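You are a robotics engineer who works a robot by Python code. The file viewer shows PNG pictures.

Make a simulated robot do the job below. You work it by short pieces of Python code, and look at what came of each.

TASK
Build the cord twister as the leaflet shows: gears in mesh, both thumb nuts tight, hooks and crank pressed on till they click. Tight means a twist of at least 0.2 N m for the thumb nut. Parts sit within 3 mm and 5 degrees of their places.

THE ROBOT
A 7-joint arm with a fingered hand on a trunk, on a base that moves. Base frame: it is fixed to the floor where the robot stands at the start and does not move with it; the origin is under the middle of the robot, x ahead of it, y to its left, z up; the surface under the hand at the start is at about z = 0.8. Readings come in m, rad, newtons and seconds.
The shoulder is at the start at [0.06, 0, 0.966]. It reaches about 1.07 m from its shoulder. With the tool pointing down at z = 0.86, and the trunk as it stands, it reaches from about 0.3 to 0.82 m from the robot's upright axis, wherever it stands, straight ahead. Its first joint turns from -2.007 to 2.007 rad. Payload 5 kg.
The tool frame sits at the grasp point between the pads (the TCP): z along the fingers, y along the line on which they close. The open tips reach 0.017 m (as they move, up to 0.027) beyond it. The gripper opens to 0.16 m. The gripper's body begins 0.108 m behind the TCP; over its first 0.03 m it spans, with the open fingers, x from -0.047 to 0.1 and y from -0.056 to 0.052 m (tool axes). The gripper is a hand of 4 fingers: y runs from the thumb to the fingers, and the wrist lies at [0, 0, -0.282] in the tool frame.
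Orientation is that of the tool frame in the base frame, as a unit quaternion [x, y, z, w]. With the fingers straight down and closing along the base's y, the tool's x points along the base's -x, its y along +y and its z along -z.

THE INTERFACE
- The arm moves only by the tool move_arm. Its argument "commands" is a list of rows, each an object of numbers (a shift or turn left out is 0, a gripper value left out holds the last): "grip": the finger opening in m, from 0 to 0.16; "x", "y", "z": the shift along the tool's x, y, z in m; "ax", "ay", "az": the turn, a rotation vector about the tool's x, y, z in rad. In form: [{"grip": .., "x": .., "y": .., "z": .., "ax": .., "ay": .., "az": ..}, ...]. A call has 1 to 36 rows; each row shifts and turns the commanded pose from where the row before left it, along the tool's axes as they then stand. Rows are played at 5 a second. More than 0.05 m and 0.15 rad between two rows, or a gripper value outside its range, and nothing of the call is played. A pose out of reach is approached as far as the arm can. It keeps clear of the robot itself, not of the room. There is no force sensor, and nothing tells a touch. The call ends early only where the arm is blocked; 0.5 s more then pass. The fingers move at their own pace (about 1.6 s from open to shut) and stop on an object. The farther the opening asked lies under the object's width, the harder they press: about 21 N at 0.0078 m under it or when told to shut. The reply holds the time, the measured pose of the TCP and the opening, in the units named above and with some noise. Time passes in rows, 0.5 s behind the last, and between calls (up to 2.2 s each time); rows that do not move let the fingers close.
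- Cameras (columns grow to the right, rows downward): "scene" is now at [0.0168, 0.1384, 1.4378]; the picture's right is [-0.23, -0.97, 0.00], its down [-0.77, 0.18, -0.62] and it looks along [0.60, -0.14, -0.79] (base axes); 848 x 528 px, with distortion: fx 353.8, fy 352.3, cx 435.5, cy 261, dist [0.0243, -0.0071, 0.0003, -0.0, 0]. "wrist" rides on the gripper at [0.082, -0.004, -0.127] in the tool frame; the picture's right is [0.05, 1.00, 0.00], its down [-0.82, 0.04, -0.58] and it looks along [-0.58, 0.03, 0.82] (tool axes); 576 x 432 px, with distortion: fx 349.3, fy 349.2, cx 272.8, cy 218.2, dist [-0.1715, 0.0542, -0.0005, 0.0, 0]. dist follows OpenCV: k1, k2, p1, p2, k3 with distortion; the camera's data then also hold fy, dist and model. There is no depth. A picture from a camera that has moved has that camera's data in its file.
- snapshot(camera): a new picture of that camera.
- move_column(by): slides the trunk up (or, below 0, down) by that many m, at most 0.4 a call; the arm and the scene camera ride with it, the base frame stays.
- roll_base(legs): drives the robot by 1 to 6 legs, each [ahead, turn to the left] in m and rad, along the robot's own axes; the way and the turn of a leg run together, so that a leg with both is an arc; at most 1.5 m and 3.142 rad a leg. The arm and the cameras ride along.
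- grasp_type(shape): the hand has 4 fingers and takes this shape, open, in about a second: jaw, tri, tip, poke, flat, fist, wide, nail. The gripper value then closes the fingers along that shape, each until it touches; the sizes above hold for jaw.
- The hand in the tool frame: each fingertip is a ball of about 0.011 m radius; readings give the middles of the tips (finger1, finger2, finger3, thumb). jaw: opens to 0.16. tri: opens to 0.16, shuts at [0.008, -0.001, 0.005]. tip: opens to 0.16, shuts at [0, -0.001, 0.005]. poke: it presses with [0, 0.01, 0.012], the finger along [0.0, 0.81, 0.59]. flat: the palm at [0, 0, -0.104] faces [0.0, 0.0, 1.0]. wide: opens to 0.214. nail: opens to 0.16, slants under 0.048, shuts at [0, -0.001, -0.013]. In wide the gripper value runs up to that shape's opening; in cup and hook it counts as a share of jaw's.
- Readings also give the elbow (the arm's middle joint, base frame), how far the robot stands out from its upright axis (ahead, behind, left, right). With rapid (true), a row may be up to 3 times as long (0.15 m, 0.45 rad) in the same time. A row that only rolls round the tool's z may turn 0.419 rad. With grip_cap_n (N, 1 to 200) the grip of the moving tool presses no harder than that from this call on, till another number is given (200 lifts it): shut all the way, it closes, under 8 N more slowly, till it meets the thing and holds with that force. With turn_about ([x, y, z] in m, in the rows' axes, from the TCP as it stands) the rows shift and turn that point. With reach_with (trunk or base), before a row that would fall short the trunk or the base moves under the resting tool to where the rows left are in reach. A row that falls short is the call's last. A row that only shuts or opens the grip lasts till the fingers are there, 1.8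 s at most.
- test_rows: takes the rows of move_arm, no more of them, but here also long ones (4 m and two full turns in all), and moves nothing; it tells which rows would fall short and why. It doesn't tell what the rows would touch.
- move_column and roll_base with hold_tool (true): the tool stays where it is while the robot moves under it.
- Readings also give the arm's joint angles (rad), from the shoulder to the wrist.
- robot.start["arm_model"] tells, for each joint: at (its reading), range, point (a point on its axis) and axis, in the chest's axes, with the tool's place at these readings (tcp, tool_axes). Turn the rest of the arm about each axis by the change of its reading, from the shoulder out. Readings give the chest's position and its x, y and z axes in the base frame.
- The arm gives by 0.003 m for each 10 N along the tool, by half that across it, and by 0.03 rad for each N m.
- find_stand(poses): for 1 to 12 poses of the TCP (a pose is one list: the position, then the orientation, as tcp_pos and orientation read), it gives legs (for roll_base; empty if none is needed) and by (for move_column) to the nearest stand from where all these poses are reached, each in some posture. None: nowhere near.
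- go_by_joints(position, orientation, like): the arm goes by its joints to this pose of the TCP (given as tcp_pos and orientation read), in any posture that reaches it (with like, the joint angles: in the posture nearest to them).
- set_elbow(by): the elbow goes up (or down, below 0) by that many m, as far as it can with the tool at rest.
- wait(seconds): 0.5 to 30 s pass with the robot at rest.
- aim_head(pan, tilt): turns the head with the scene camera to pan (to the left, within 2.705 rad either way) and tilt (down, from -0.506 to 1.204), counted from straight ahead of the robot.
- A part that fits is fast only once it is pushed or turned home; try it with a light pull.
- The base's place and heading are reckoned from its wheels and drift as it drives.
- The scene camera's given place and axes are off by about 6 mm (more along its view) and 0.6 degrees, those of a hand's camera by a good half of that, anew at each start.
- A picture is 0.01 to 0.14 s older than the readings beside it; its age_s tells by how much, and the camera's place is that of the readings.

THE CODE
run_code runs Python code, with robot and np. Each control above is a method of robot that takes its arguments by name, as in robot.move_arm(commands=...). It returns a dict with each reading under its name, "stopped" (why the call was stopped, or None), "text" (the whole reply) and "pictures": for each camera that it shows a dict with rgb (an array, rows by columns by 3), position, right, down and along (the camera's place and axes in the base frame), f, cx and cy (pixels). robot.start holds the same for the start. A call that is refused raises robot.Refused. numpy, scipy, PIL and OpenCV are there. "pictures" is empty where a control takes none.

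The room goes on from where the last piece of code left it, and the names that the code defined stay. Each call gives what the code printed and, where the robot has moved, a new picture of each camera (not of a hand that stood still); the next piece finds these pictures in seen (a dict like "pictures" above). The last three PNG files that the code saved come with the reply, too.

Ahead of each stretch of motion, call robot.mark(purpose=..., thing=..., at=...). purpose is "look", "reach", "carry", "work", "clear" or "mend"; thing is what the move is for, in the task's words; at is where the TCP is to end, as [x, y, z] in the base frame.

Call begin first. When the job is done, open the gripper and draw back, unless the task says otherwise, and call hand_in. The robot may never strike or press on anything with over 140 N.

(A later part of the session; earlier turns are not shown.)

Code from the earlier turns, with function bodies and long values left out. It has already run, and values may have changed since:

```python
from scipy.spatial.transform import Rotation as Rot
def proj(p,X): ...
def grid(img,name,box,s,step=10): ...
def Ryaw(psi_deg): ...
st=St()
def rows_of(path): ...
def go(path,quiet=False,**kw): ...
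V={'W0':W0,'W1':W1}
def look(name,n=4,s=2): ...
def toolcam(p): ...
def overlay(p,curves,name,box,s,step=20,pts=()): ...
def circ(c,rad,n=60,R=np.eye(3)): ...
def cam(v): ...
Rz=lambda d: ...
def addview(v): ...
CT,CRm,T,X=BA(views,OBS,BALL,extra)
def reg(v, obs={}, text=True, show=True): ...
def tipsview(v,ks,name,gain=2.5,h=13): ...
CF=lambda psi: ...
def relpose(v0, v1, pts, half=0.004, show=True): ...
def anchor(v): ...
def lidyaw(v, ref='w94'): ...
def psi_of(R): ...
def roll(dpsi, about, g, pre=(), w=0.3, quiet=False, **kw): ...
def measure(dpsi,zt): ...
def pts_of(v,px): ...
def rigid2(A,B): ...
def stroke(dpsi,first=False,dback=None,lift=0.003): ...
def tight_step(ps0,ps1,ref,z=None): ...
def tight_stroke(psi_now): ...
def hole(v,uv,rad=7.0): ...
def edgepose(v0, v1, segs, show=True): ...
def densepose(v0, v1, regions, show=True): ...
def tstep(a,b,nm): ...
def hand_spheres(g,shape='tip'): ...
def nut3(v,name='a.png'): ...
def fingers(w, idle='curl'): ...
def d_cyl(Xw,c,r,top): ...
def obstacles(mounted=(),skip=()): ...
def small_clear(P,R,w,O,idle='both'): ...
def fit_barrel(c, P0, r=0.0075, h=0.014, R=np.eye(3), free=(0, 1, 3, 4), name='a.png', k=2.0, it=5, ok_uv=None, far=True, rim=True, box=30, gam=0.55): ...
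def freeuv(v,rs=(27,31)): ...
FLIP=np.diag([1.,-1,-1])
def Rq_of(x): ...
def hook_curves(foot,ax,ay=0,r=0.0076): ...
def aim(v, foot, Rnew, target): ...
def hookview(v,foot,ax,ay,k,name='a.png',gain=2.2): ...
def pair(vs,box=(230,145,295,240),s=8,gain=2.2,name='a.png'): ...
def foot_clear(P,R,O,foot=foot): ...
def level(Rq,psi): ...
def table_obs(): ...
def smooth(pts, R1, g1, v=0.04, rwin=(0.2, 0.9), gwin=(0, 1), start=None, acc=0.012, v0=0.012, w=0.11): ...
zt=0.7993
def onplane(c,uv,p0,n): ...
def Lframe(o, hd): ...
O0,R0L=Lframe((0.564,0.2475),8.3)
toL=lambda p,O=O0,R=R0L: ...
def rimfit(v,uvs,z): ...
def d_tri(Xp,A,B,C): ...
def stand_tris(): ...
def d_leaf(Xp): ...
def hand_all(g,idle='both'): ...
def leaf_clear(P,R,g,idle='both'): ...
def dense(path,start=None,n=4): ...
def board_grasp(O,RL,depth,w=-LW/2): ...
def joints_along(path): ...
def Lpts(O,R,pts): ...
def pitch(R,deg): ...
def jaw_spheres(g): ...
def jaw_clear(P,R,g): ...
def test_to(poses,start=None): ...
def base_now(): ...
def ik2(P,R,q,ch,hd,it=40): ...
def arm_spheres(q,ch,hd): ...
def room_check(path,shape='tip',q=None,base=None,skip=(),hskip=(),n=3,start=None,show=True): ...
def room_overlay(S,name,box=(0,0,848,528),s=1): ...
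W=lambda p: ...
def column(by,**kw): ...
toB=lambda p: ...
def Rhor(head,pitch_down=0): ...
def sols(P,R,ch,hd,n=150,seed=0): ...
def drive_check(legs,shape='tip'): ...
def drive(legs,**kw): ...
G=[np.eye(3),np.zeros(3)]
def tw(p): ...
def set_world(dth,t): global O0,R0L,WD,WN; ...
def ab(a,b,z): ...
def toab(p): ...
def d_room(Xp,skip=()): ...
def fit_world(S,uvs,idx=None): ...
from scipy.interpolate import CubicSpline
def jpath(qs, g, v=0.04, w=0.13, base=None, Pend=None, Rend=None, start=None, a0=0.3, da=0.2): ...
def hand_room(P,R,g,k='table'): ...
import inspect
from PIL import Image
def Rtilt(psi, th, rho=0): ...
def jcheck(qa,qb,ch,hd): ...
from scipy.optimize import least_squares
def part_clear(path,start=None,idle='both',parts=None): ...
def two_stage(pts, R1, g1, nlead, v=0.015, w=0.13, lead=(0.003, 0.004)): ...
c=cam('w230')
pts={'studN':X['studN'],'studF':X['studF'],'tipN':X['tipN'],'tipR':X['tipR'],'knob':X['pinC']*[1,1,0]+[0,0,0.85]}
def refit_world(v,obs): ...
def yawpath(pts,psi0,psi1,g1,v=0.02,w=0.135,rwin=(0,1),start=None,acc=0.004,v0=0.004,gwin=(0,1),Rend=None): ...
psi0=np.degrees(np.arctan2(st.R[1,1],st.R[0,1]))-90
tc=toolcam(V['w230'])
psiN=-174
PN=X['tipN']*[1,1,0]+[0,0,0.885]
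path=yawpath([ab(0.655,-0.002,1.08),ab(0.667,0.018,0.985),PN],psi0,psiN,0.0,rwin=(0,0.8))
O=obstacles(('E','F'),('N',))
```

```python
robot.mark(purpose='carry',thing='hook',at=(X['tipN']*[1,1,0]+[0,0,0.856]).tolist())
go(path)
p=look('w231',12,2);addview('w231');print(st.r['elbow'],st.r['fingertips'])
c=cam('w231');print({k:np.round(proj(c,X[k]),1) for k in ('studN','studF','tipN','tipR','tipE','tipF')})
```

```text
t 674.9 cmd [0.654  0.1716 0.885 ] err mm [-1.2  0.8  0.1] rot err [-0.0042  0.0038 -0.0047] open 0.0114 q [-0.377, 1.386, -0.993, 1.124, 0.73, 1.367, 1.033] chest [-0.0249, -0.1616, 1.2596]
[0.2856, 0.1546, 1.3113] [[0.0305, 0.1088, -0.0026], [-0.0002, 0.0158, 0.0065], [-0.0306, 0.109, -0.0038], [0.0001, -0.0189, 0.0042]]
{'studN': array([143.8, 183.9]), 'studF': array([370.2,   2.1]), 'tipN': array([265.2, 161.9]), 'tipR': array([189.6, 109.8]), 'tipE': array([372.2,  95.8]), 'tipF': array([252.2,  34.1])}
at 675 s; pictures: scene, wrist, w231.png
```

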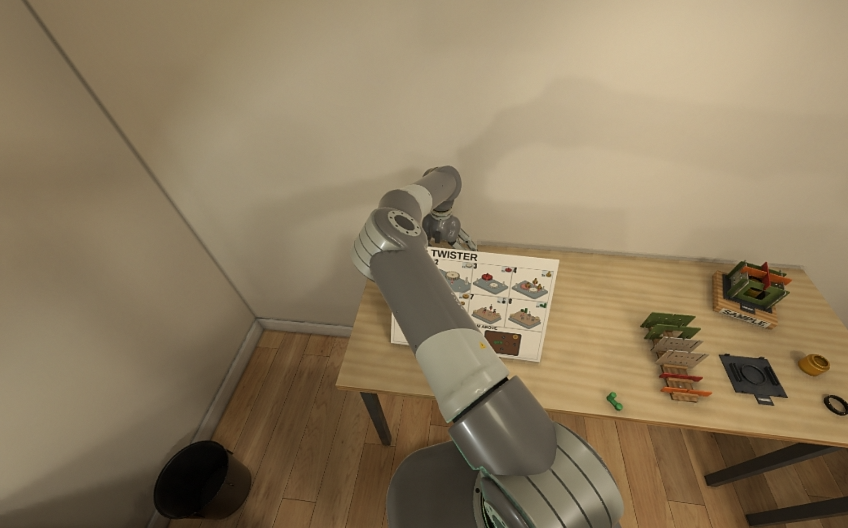

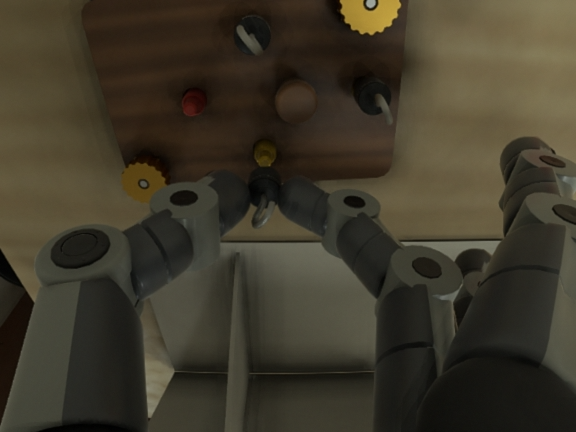

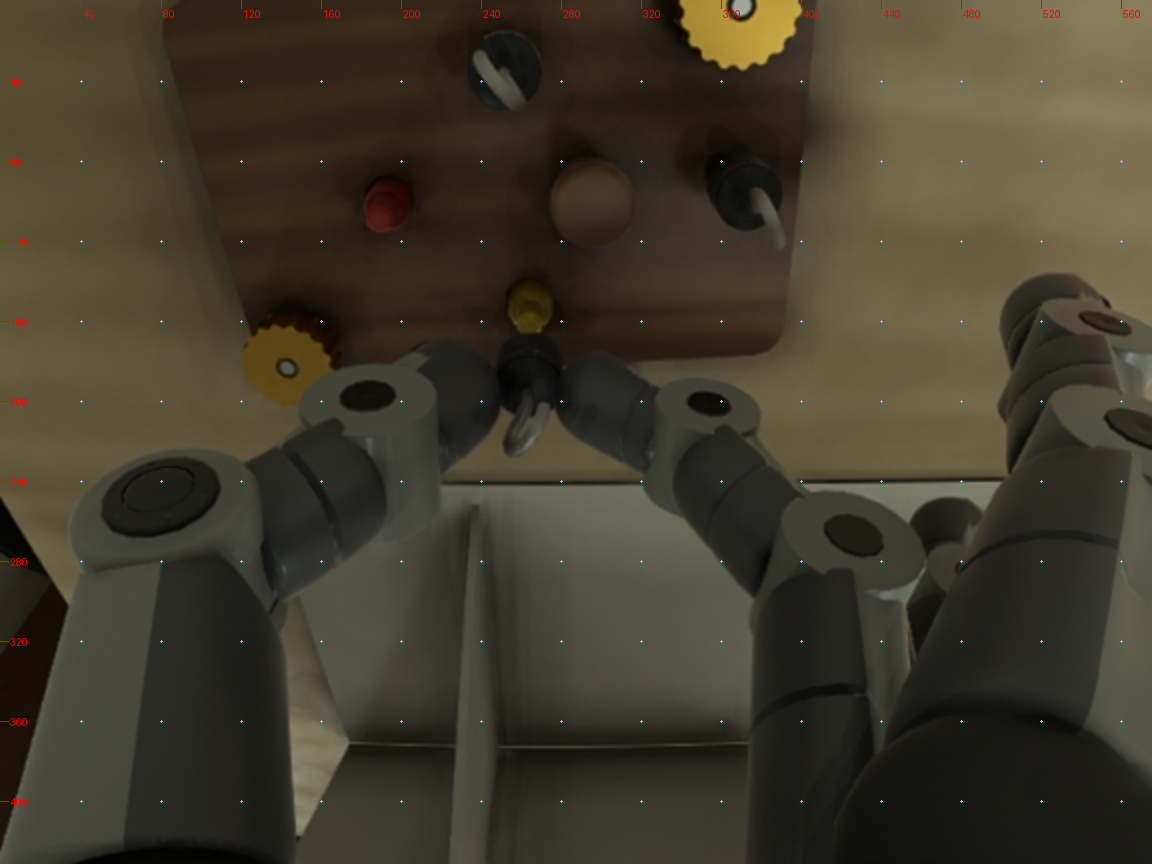

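```python
p=look('w231',16,0);addview('w231');c=cam('w231')
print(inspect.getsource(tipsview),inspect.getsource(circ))
def marks(v,ks,name='z1.png',half=16,s=12,gam=0.6):
    c=cam(v);ims=[]
    for k in ks:
        u=proj(c,X[k]);u0=np.round(u).astype(int);box=(u0[0]-half,max(u0[1]-half,0),u0[0]+half,max(u0[1]-half,0)+2*half)
        sub=c['rgb'][box[1]:box[3],box[0]:box[2]];q=dict(c);q['rgb']=(np.clip(c['rgb']/np.percentile(sub,99.5),0,1)**gam*255).astype(np.uint8)
        cur=[X[k][None]]+([circ(X[k]-[0,0,0.0075],0.006,24),circ(X[k]-[0,0,0.0163],0.006,24)] if k.startswith('tip') else [])
        overlay(q,cur,'t.png',box,s,5);ims.append(Image.open('t.png').copy())
    W=Image.new('RGB',(2*ims[0].width,((len(ims)+1)//2)*ims[0].height))
    for i,im in enumerate(ims): W.paste(im,((i%2)*im.width,(i//2)*im.height))
    W.save(name)
marks('w231',['tipN','tipR','studN','studF'],half=22,s=12)
```

```text
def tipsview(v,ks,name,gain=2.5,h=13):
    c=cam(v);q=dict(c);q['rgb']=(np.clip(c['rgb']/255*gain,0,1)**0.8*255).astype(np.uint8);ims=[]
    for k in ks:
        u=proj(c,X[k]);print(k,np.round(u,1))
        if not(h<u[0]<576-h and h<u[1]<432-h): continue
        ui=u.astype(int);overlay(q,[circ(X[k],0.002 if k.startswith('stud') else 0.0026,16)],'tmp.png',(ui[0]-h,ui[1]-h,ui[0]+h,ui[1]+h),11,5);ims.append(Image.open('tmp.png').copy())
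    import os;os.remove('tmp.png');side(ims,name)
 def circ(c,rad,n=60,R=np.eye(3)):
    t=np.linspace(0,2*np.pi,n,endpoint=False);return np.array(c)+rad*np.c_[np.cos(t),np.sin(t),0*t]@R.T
at 675 s; pictures: t.png, z1.png
```

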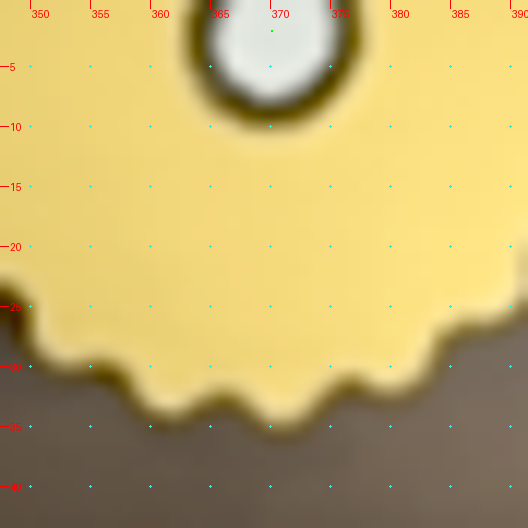

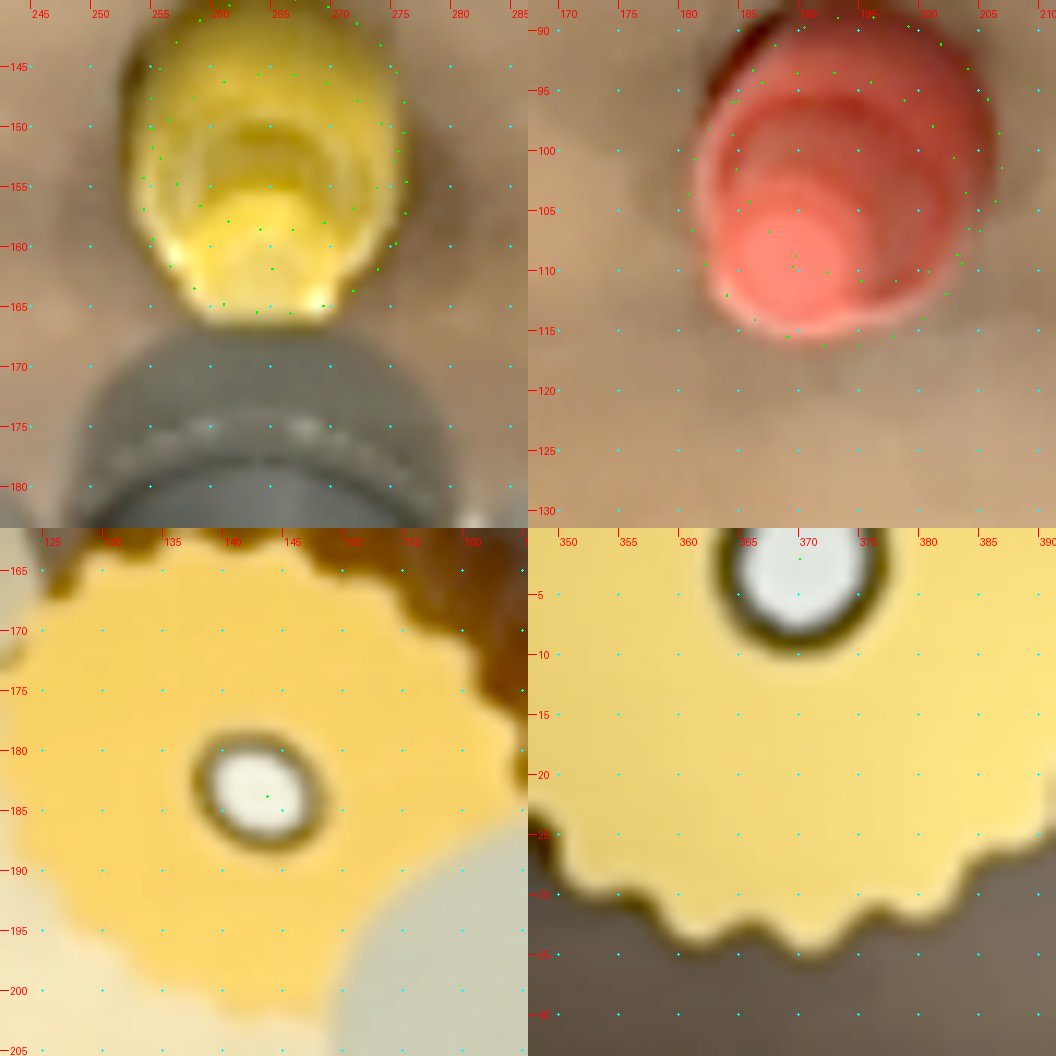

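```python
reg('w231',{'studN':(143.0,183.5),'studF':(370.2,2.5),'tipN':(264.3,161.5),'tipR':(189.0,109.3)},text=False)
tc=toolcam(V['w230'])
xf=fit_barrel(tc,np.array([0.0005,-0.0007,0.0192]),r=0.0078,h=0.0118,R=FLIP,free=(0,1,3,4),name=None,box=40,k=2.5,rim=False,ok_uv=freeuv('w230'))
hookview('w231',xf[:3],0,0,'N',gain=3)
```

```text
reg ['studN', 'studF', 'tipN', 'tipR'] shift mm [-0.02 -0.34 -0.01  0.01  0.24  2.73] res [ 0.1 -0.1 -0.3 -0.3  0.3  0.3  0.   0.1] pose-cmd [-0.37 -0.56  0.61]
foot mm [ 0.97 -0.72 19.2 ] r 7.86 h 11.27 tilt deg [0. 0.] n [33, 12] rms 0.18
foot - tip mm [ 0.45  0.17 22.2 ] hook axis in world deg [-0.2 -0.3]
at 675 s; pictures: a.png
```

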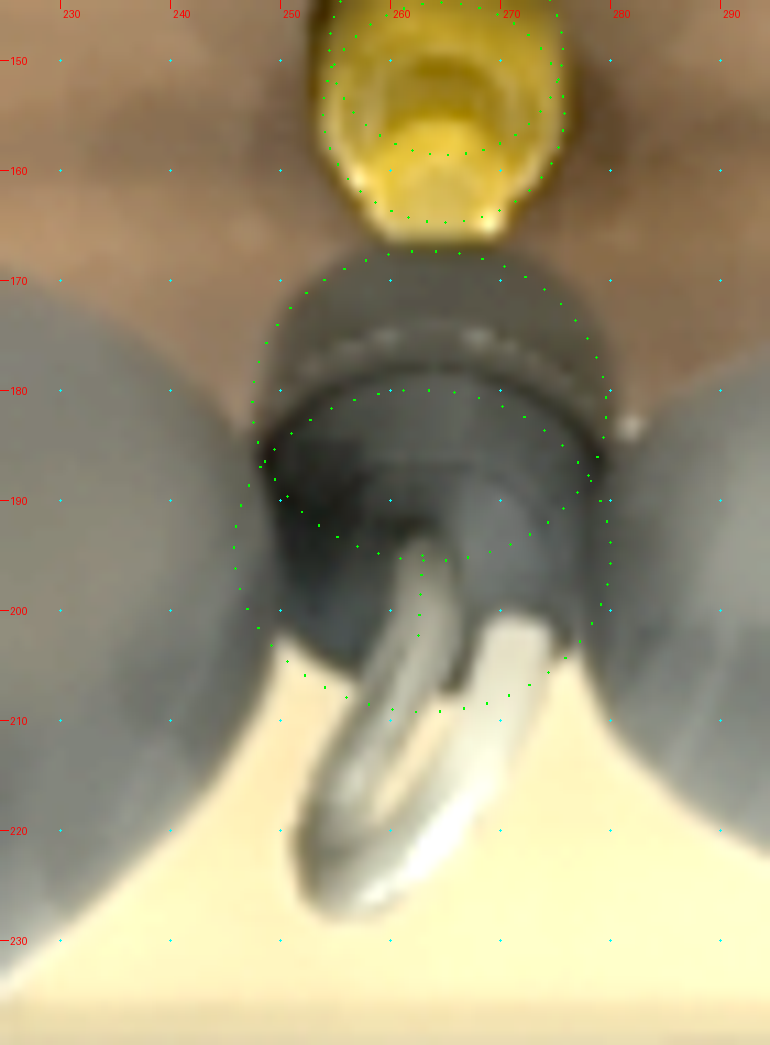

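```python
tc=toolcam(V['w231'])
fu=freeuv('w231')
xf=fit_barrel(tc,np.array([0.001,-0.0005,0.0196]),r=0.0078,h=0.0113,R=FLIP,free=(0,1),name=None,box=40,k=2.0,rim=False,ok_uv=lambda uv:fu(uv)&~((abs(uv[:,0]-264)<9)&(uv[:,1]<170)))
footN=xf[:3].copy()
RN=st.R.copy();Pa=aim('w231',footN,RN,X['tipN']+[0,0,0.002]);print(Pa-st.P)
path=smooth([Pa],RN,0.0,v=0.006,acc=0.002,v0=0.002);print(len(path))
O=obstacles(('E','F'),('N',));print(small_clear(Pa-[0,0,0.012],RN,0.0125,O))
go(path)
p=look('w232',16,0);addview('w232')
marks('w232',['tipR','studN','studF'],half=16,s=14)
print({k:np.round(proj(cam('w232'),X[k]),1) for k in ('studN','studF','tipN','tipR')})
```

```text
foot mm [ 1.23 -0.35 19.6 ] r 7.8 h 11.3 tilt deg [0. 0.] n [20, 9] rms 0.38
[-0.0008  0.0002 -0.0198]
6
(np.float64(0.013597696833965407), 'knob')
t 676.6 cmd [0.6532 0.1718 0.8652] err mm [-0.2 -0.3 -0.1] rot err [-0.0042  0.0038 -0.0047] open 0.0114 q [-0.368, 1.412, -0.979, 1.11, 0.749, 1.34, 1.044] chest [-0.025, -0.1615, 1.2596]
{'studN': array([132.5, 203. ]), 'studF': array([384.1,   3.7]), 'tipN': array([265.1, 180.3]), 'tipR': array([180.8, 123.7])}
at 677 s; pictures: scene, wrist, t.png, z1.png
```

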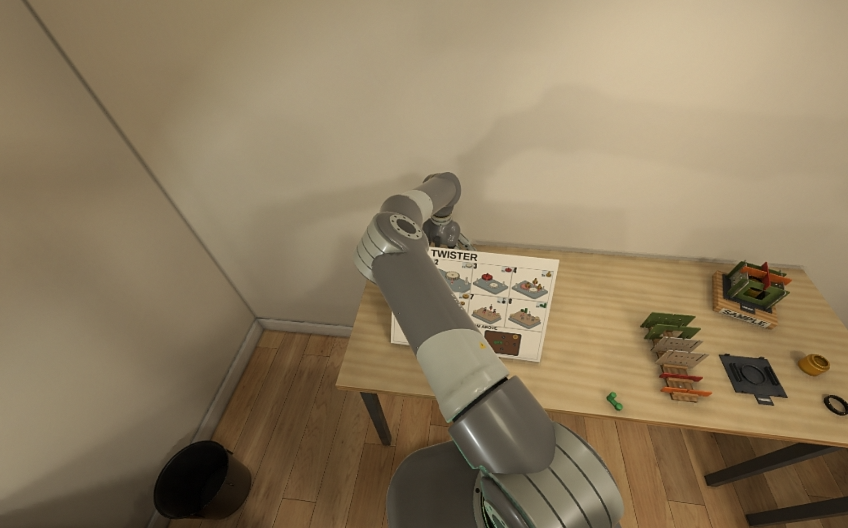

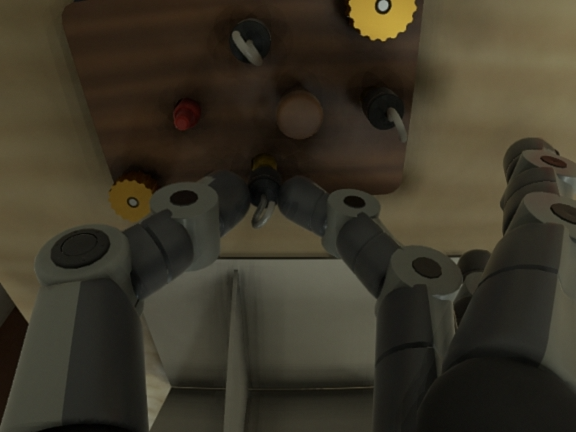

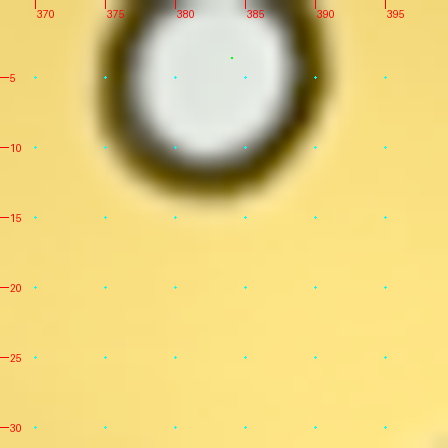

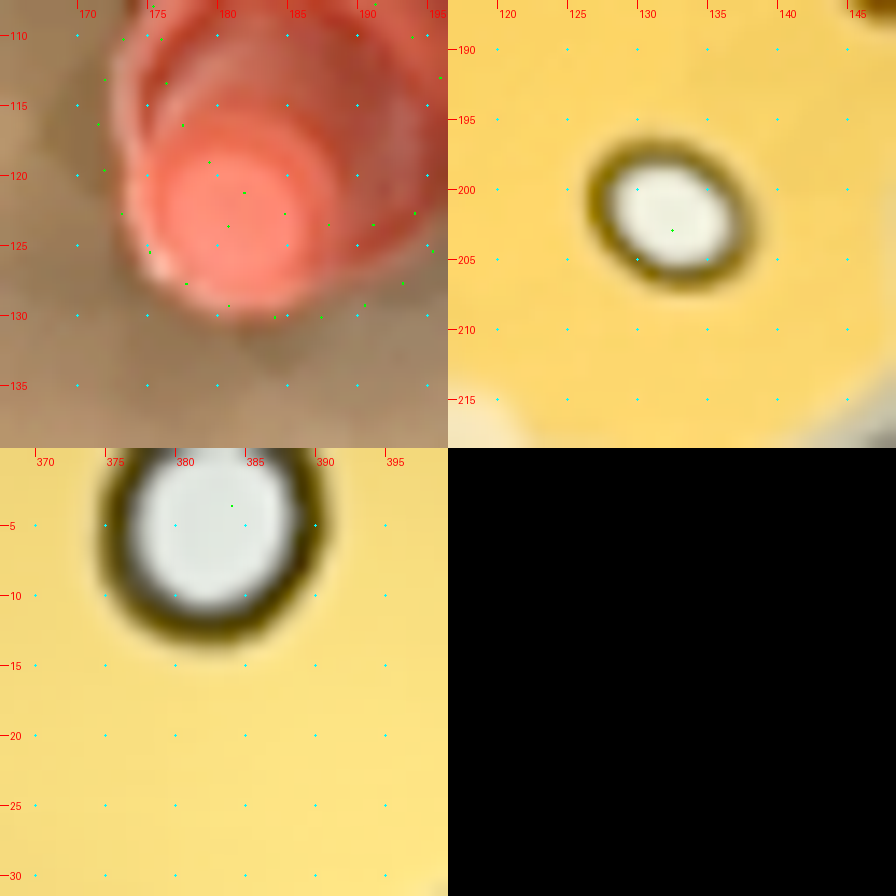

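```python
reg('w232',{'studN':(132.4,201.9),'studF':(382.7,5.0),'tipR':(181.0,123.4)},text=False)
hookview('w232',footN,0,0,'N',gain=3.5)
```

```text
reg ['studN', 'studF', 'tipR'] shift mm [ 0.42 -0.28  1.1   0.22  0.01  2.26] res [ 0.2  0.2  0.  -0.2 -0.1  0. ] pose-cmd [ 0.5  -0.48  1.12]
foot - tip mm [0.86 0.1  2.51] hook axis in world deg [-0.2 -0.2]
at 677 s; pictures: a.png
```

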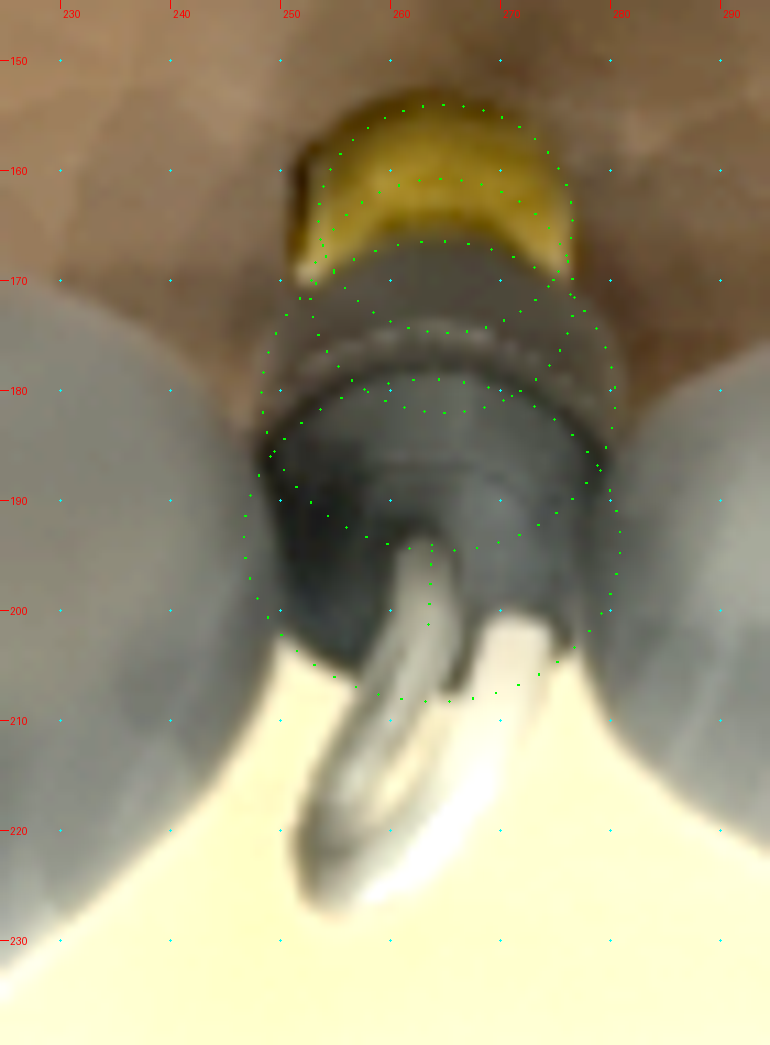

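```python
P1=st.P+[-0.0006,0.0002,-0.001]
path=[(P1,RN,0.0)]+[(P1-[0,0,z],RN,0.0) for z in (0.002,0.004,0.0055)]
robot.mark(purpose='carry',thing='hook',at=path[-1][0].tolist())
go(path)
p=look('w233',16,0);addview('w233')
marks('w233',['tipR','studN','studF'],half=16,s=14)
print({k:np.round(proj(cam('w233'),X[k]),1) for k in ('studN','studF','tipN','tipR')},st.r['fingertips'])
hookview('w233',footN,0,0,'N',gain=3.5)
```

```text
t 677.7 cmd [0.6526 0.172  0.8587] err mm [-0.3  0.5  0.6] rot err [-0.0042  0.0038 -0.0047] open 0.0114 q [-0.367, 1.422, -0.974, 1.105, 0.757, 1.33, 1.047] chest [-0.025, -0.1615, 1.2596]
{'studN': array([129. , 208.4]), 'studF': array([389.6,   2.9]), 'tipN': array([265.4, 185.6]), 'tipR': array([178.1, 127.4])} [[0.0301, 0.1097, -0.0042], [-0.0002, 0.0158, 0.0065], [-0.0304, 0.1103, -0.0042], [0.0001, -0.0189, 0.0042]]
foot - tip mm [-0.14  0.55 -4.58] hook axis in world deg [-0.2 -0.2]
at 678 s; pictures: scene, wrist, t.png, z1.png, a.png
```

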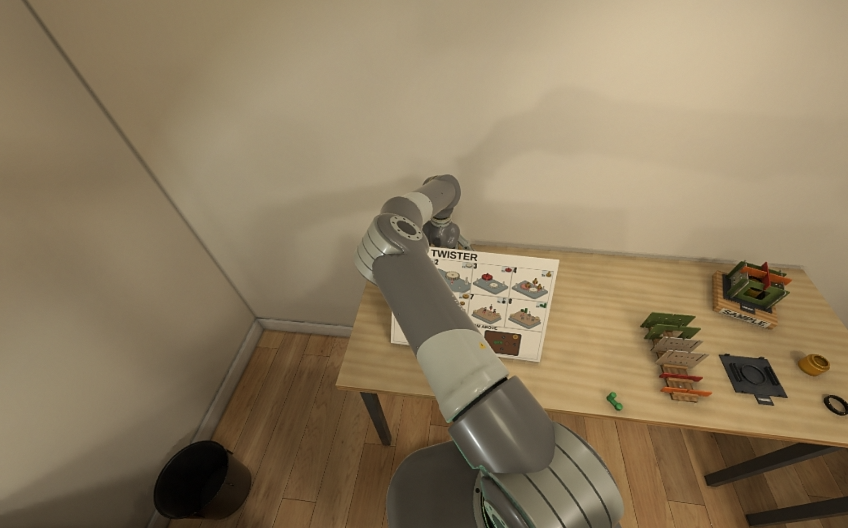

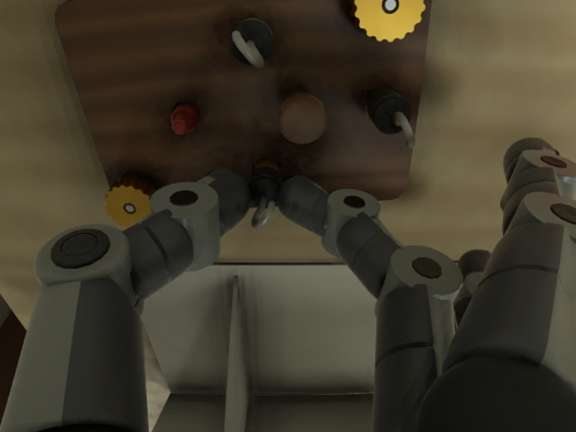

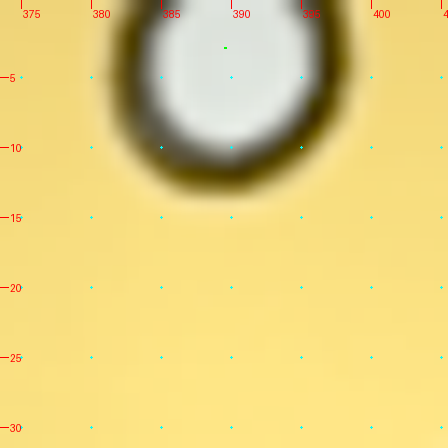

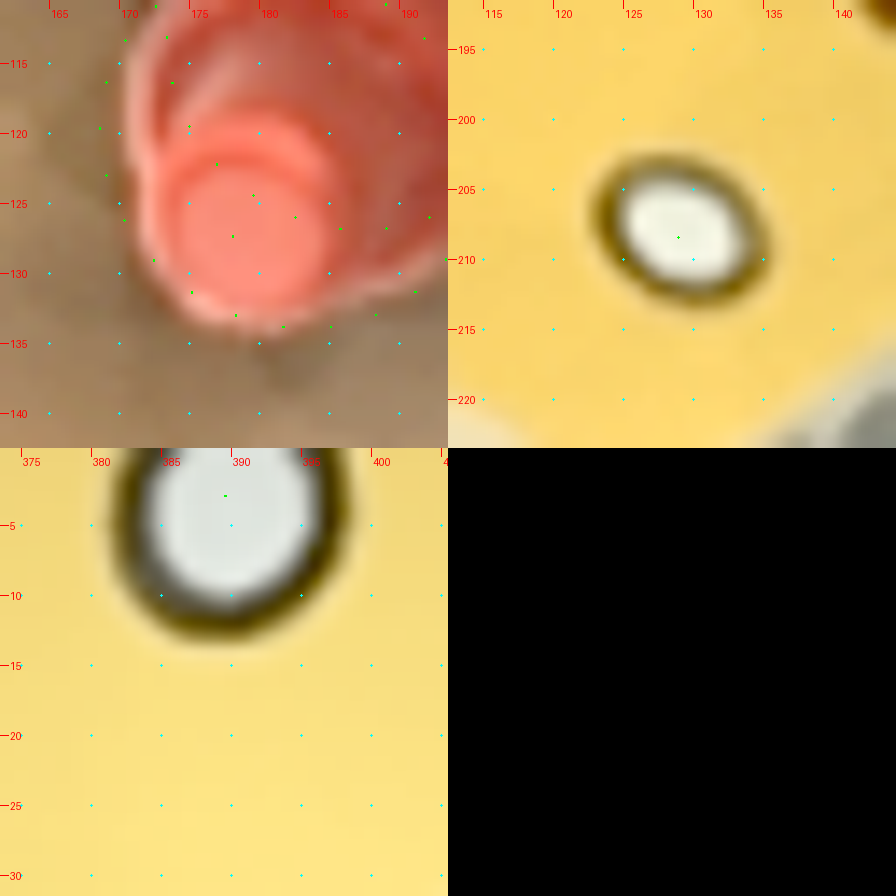

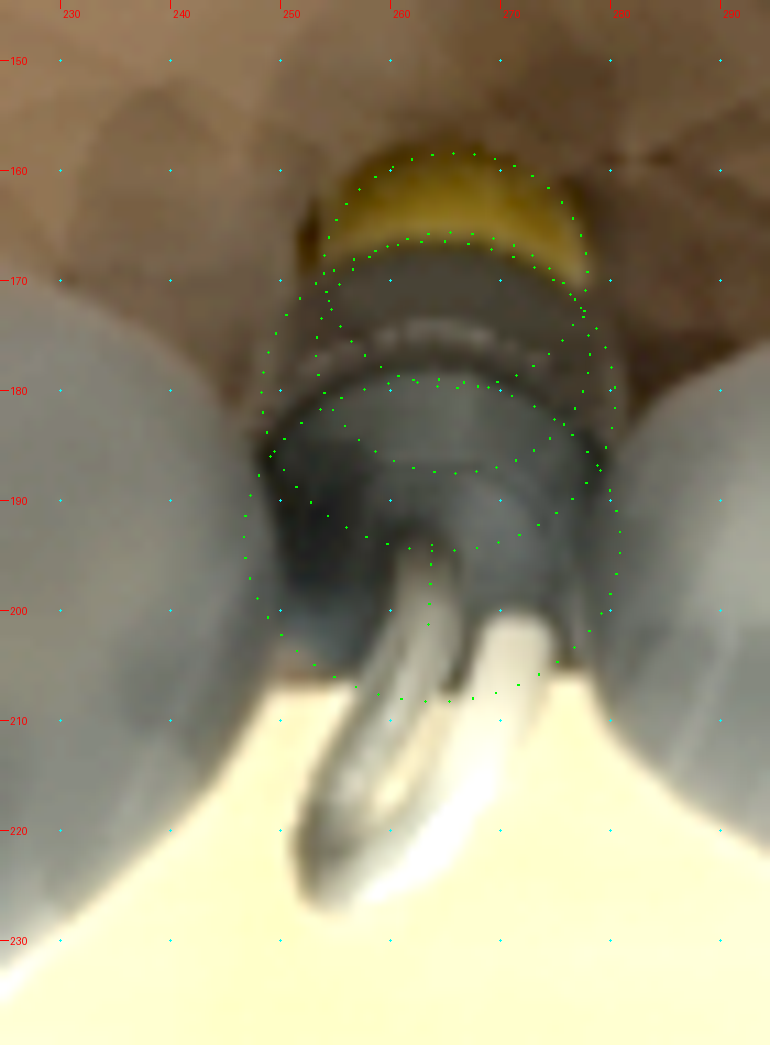

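```python
reg('w233',{'studN':(129.1,207.9),'studF':(390.0,4.0),'tipR':(179.0,127.4)},text=False)
P1=st.P+[0,-0.0003,0]
path=[(P1-[0,0,z],RN,0.0) for z in (0.0017,0.0034,0.0051,0.0068,0.0085,0.0098,0.0105)]
robot.mark(purpose='work',thing='hook',at=path[-1][0].tolist())
go(path,grip_cap_n=15)
p=look('w234',16,0);addview('w234')
marks('w234',['tipR','studN','studF'],half=16,s=14)
print({k:np.round(proj(cam('w234'),X[k]),1) for k in ('studN','studF','tipN','tipR')},st.r['fingertips'],T['w234'][0]-st.P)
hookview('w234',footN,0,0,'N',gain=3.5)
```

```text
reg ['studN', 'studF', 'tipR'] shift mm [0.2  0.15 0.37 0.18 0.09 2.23] res [ 0.3  0.2 -0.  -0.1 -0.2 -0.1] pose-cmd [ 0.31 -0.08  0.89]
t 679.4 cmd [0.6526 0.1717 0.8482] err mm [-0.7  0.9  5.7] rot err [-0.0038 -0.0042 -0.0007] open 0.0125 q [-0.365, 1.429, -0.969, 1.103, 0.764, 1.318, 1.051] chest [-0.0257, -0.161, 1.26]
{'studN': array([125.5, 214. ]), 'studF': array([394.1,   3.7]), 'tipN': array([265.4, 191.2]), 'tipR': array([175.7, 131.3])} [[0.0306, 0.0946, 0.0056], [-0.0012, 0.0148, 0.0054], [-0.0306, 0.0951, 0.0041], [0.0001, -0.0174, 0.0033]] [-0.0001  0.0001  0.0059]
foot - tip mm [-0.19  0.63 -9.74] hook axis in world deg [ 0.2 -0.2]
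at 679 s; pictures: scene, wrist, t.png, z1.png, a.png
```

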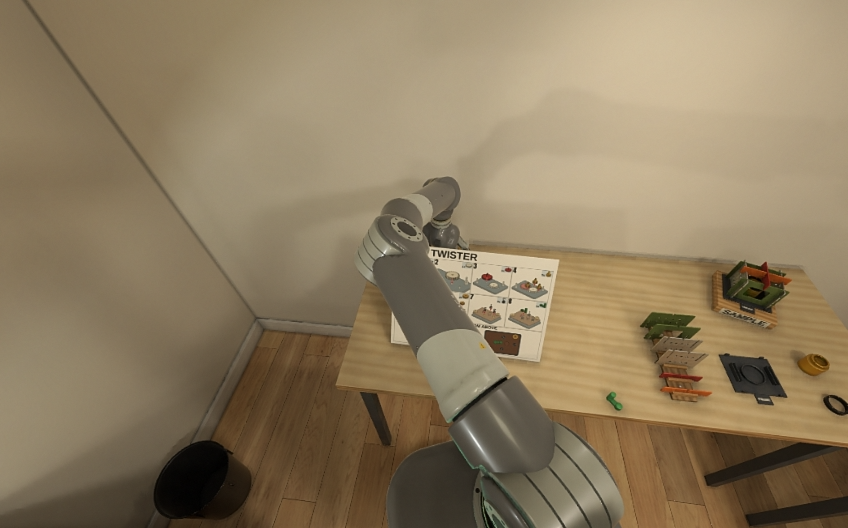

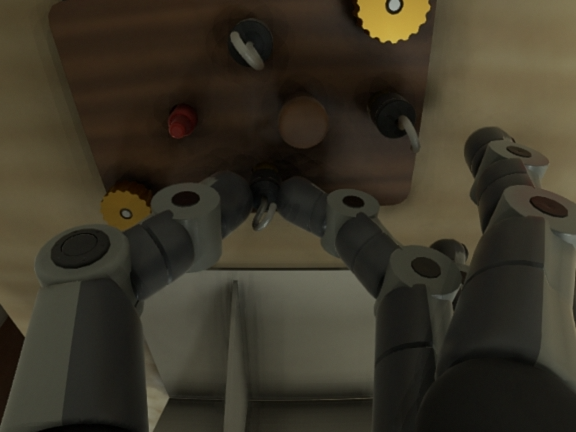

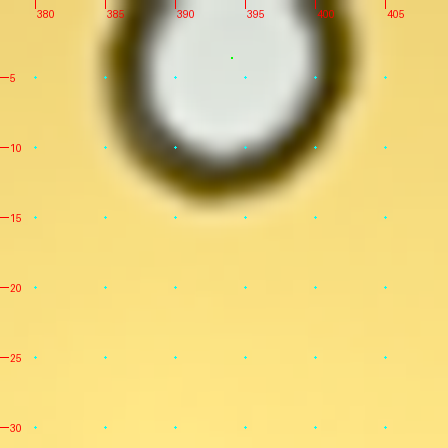

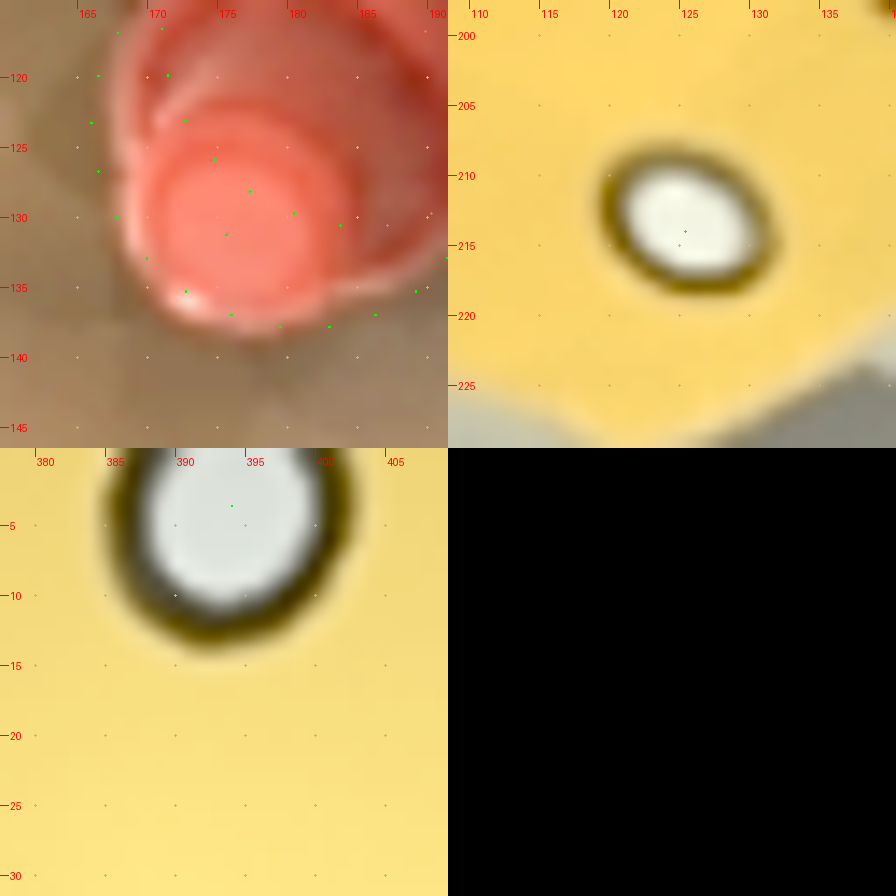

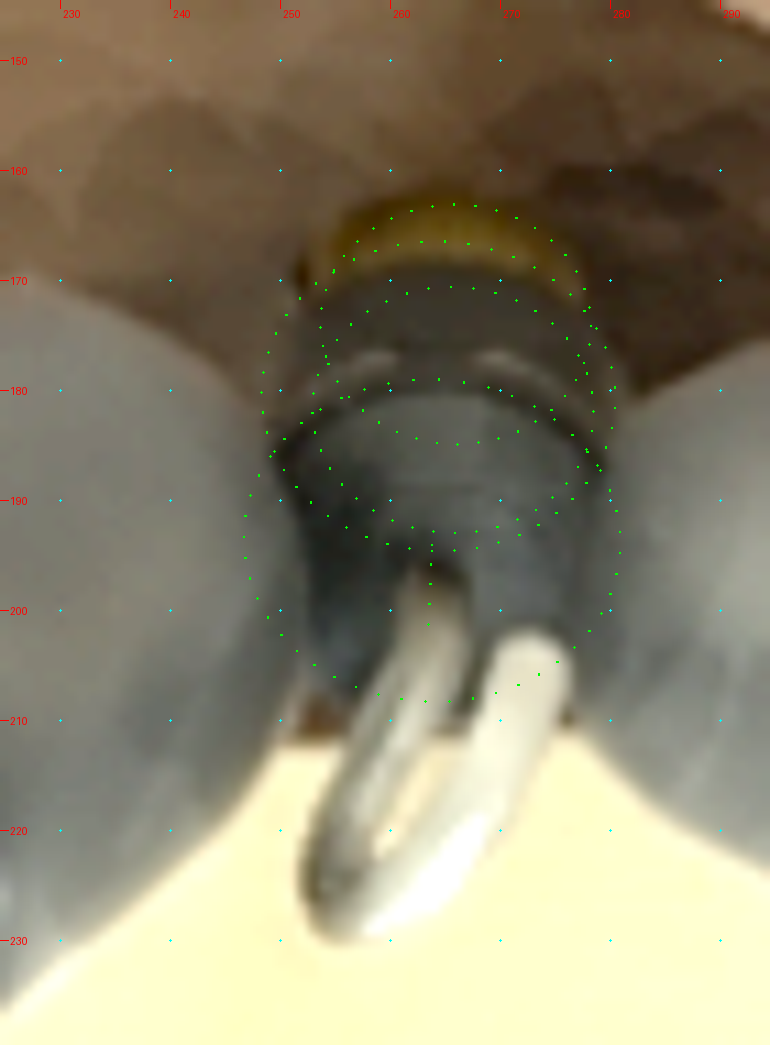

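```python
reg('w234',{'studN':(125.6,213.2),'studF':(393.9,4.3),'tipR':(176.4,131.2)},text=False)
Pr=st.P.copy();Pr[2]=0.8497
robot.mark(purpose='work',thing='hook',at=Pr.tolist())
go([(Pr+[0,0,0.001],RN,0.021),(Pr,RN,0.021),(Pr,RN,0.021),(Pr,RN,0.0)],grip_cap_n=6)
p=look('w235',16,0);addview('w235')
print({k:np.round(proj(cam('w235'),X[k]),1) for k in ('studN','studF','tipN','tipR')},st.r['fingertips'],T['w235'][0]-st.P)
P,R=T['w235'];fS=R.T@(X['tipN']-[0,0,0.0075]-P);print(fS)
hookview('w235',fS,0,0,'N',gain=3.5)
```

```text
reg ['studN', 'studF', 'tipR'] shift mm [0.14 0.04 0.54 0.17 0.11 1.38] res [ 0.3  0.3 -0.  -0.1 -0.2 -0.2] pose-cmd [0.07 0.18 6.4 ]
t 681.2 cmd [0.6526 0.1717 0.8497] err mm [-0.1  0.2  1.8] rot err [-0.0021  0.0019 -0.0027] open 0.0115 q [-0.361, 1.435, -0.967, 1.096, 0.764, 1.319, 1.054] chest [-0.0234, -0.1616, 1.2604]
{'studN': array([123.8, 217.9]), 'studF': array([398. ,   3.8]), 'tipN': array([265.9, 195.1]), 'tipR': array([174.3, 134.5])} [[0.0301, 0.1144, -0.0065], [0.0, 0.0163, 0.0062], [-0.0302, 0.1134, -0.0071], [0.0001, -0.0194, 0.0039]] [-0.0001  0.0004  0.0009]
[0.0015 0.0006 0.0139]
foot - tip mm [ 0.   0.  -7.5] hook axis in world deg [-0.1 -0.1]
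at 681 s; pictures: scene, wrist, a.png
```

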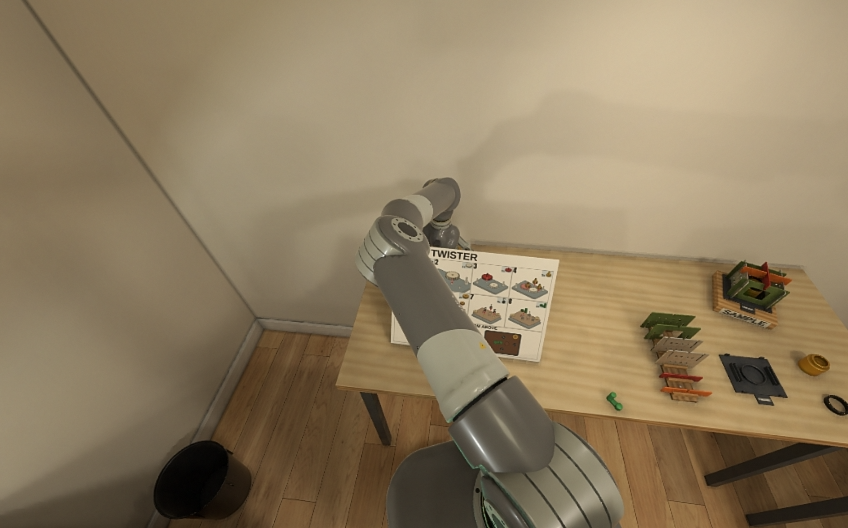

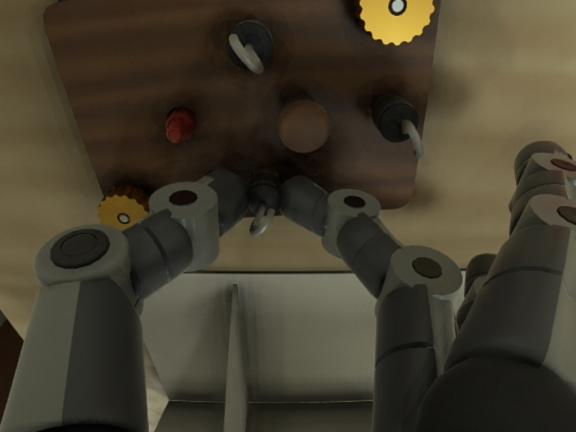

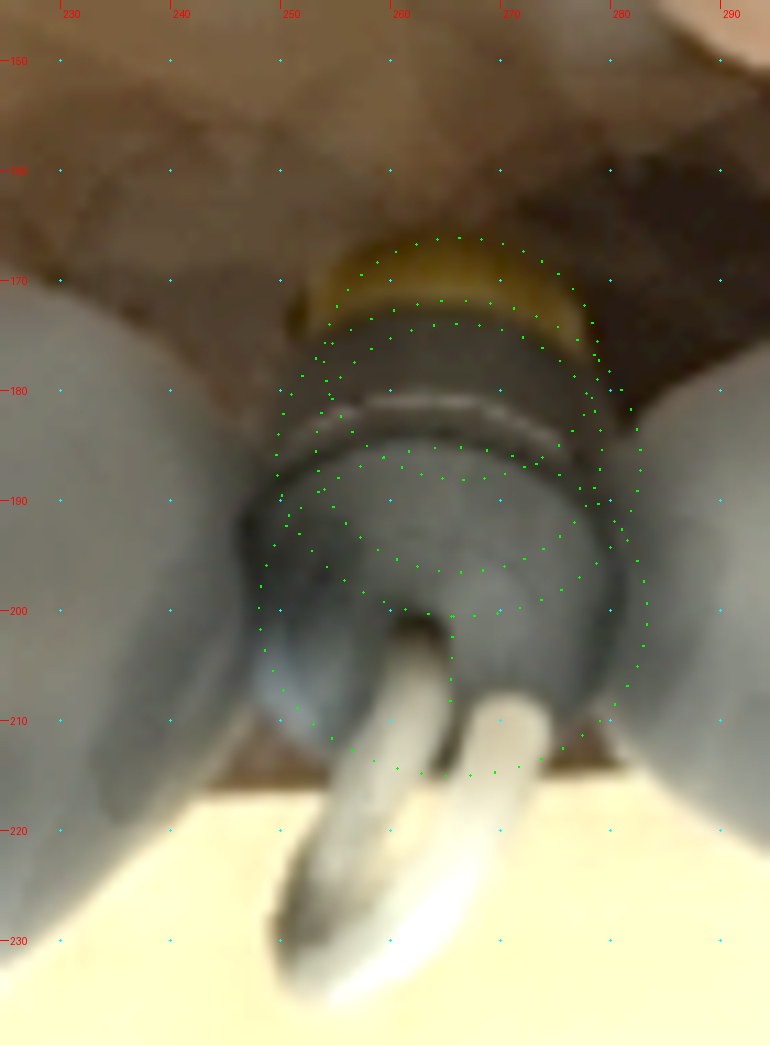

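```python
P1=st.P.copy()
go([(P1+[0,0,z],RN,0.0) for z in (0.0016,0.0032,0.0047)])
p=look('w236',16,0);addview('w236')
print({k:np.round(proj(cam('w236'),X[k]),1) for k in ('studN','studF','tipN','tipR')},st.r['fingertips'],T['w236'][0]-st.P,T['w236'][0]-T['w235'][0])
P,R=T['w236'];fS=R.T@(X['tipN']-[0,0,0.0075]-P);print(fS)
hookview('w236',fS,0,0,'N',gain=3.5)
marks('w236',['tipR','studN','studF'],half=16,s=14)
```

```text
t 682.2 cmd [0.6526 0.1717 0.8544] err mm [ 0.3  0.3 -2. ] rot err [-0.0021  0.0019 -0.0027] open 0.0116 q [-0.37, 1.44, -0.986, 1.103, 0.777, 1.333, 1.042] chest [-0.0232, -0.1613, 1.2608]
{'studN': array([124.3, 215.4]), 'studF': array([393.4,   4.1]), 'tipN': array([264.3, 192.5]), 'tipR': array([174. , 132.8])} [[0.03, 0.0961, 0.0046], [0.0, 0.0163, 0.0062], [-0.0303, 0.0953, 0.0043], [0.0001, -0.0194, 0.0039]] [ 0.0002 -0.0003 -0.0011] [ 0.0004 -0.0007  0.0026]
[ 0.0012 -0.0002  0.0166]
foot - tip mm [ 0.   0.  -7.5] hook axis in world deg [-0.1 -0.2]
at 682 s; pictures: scene, wrist, a.png, t.png, z1.png
```

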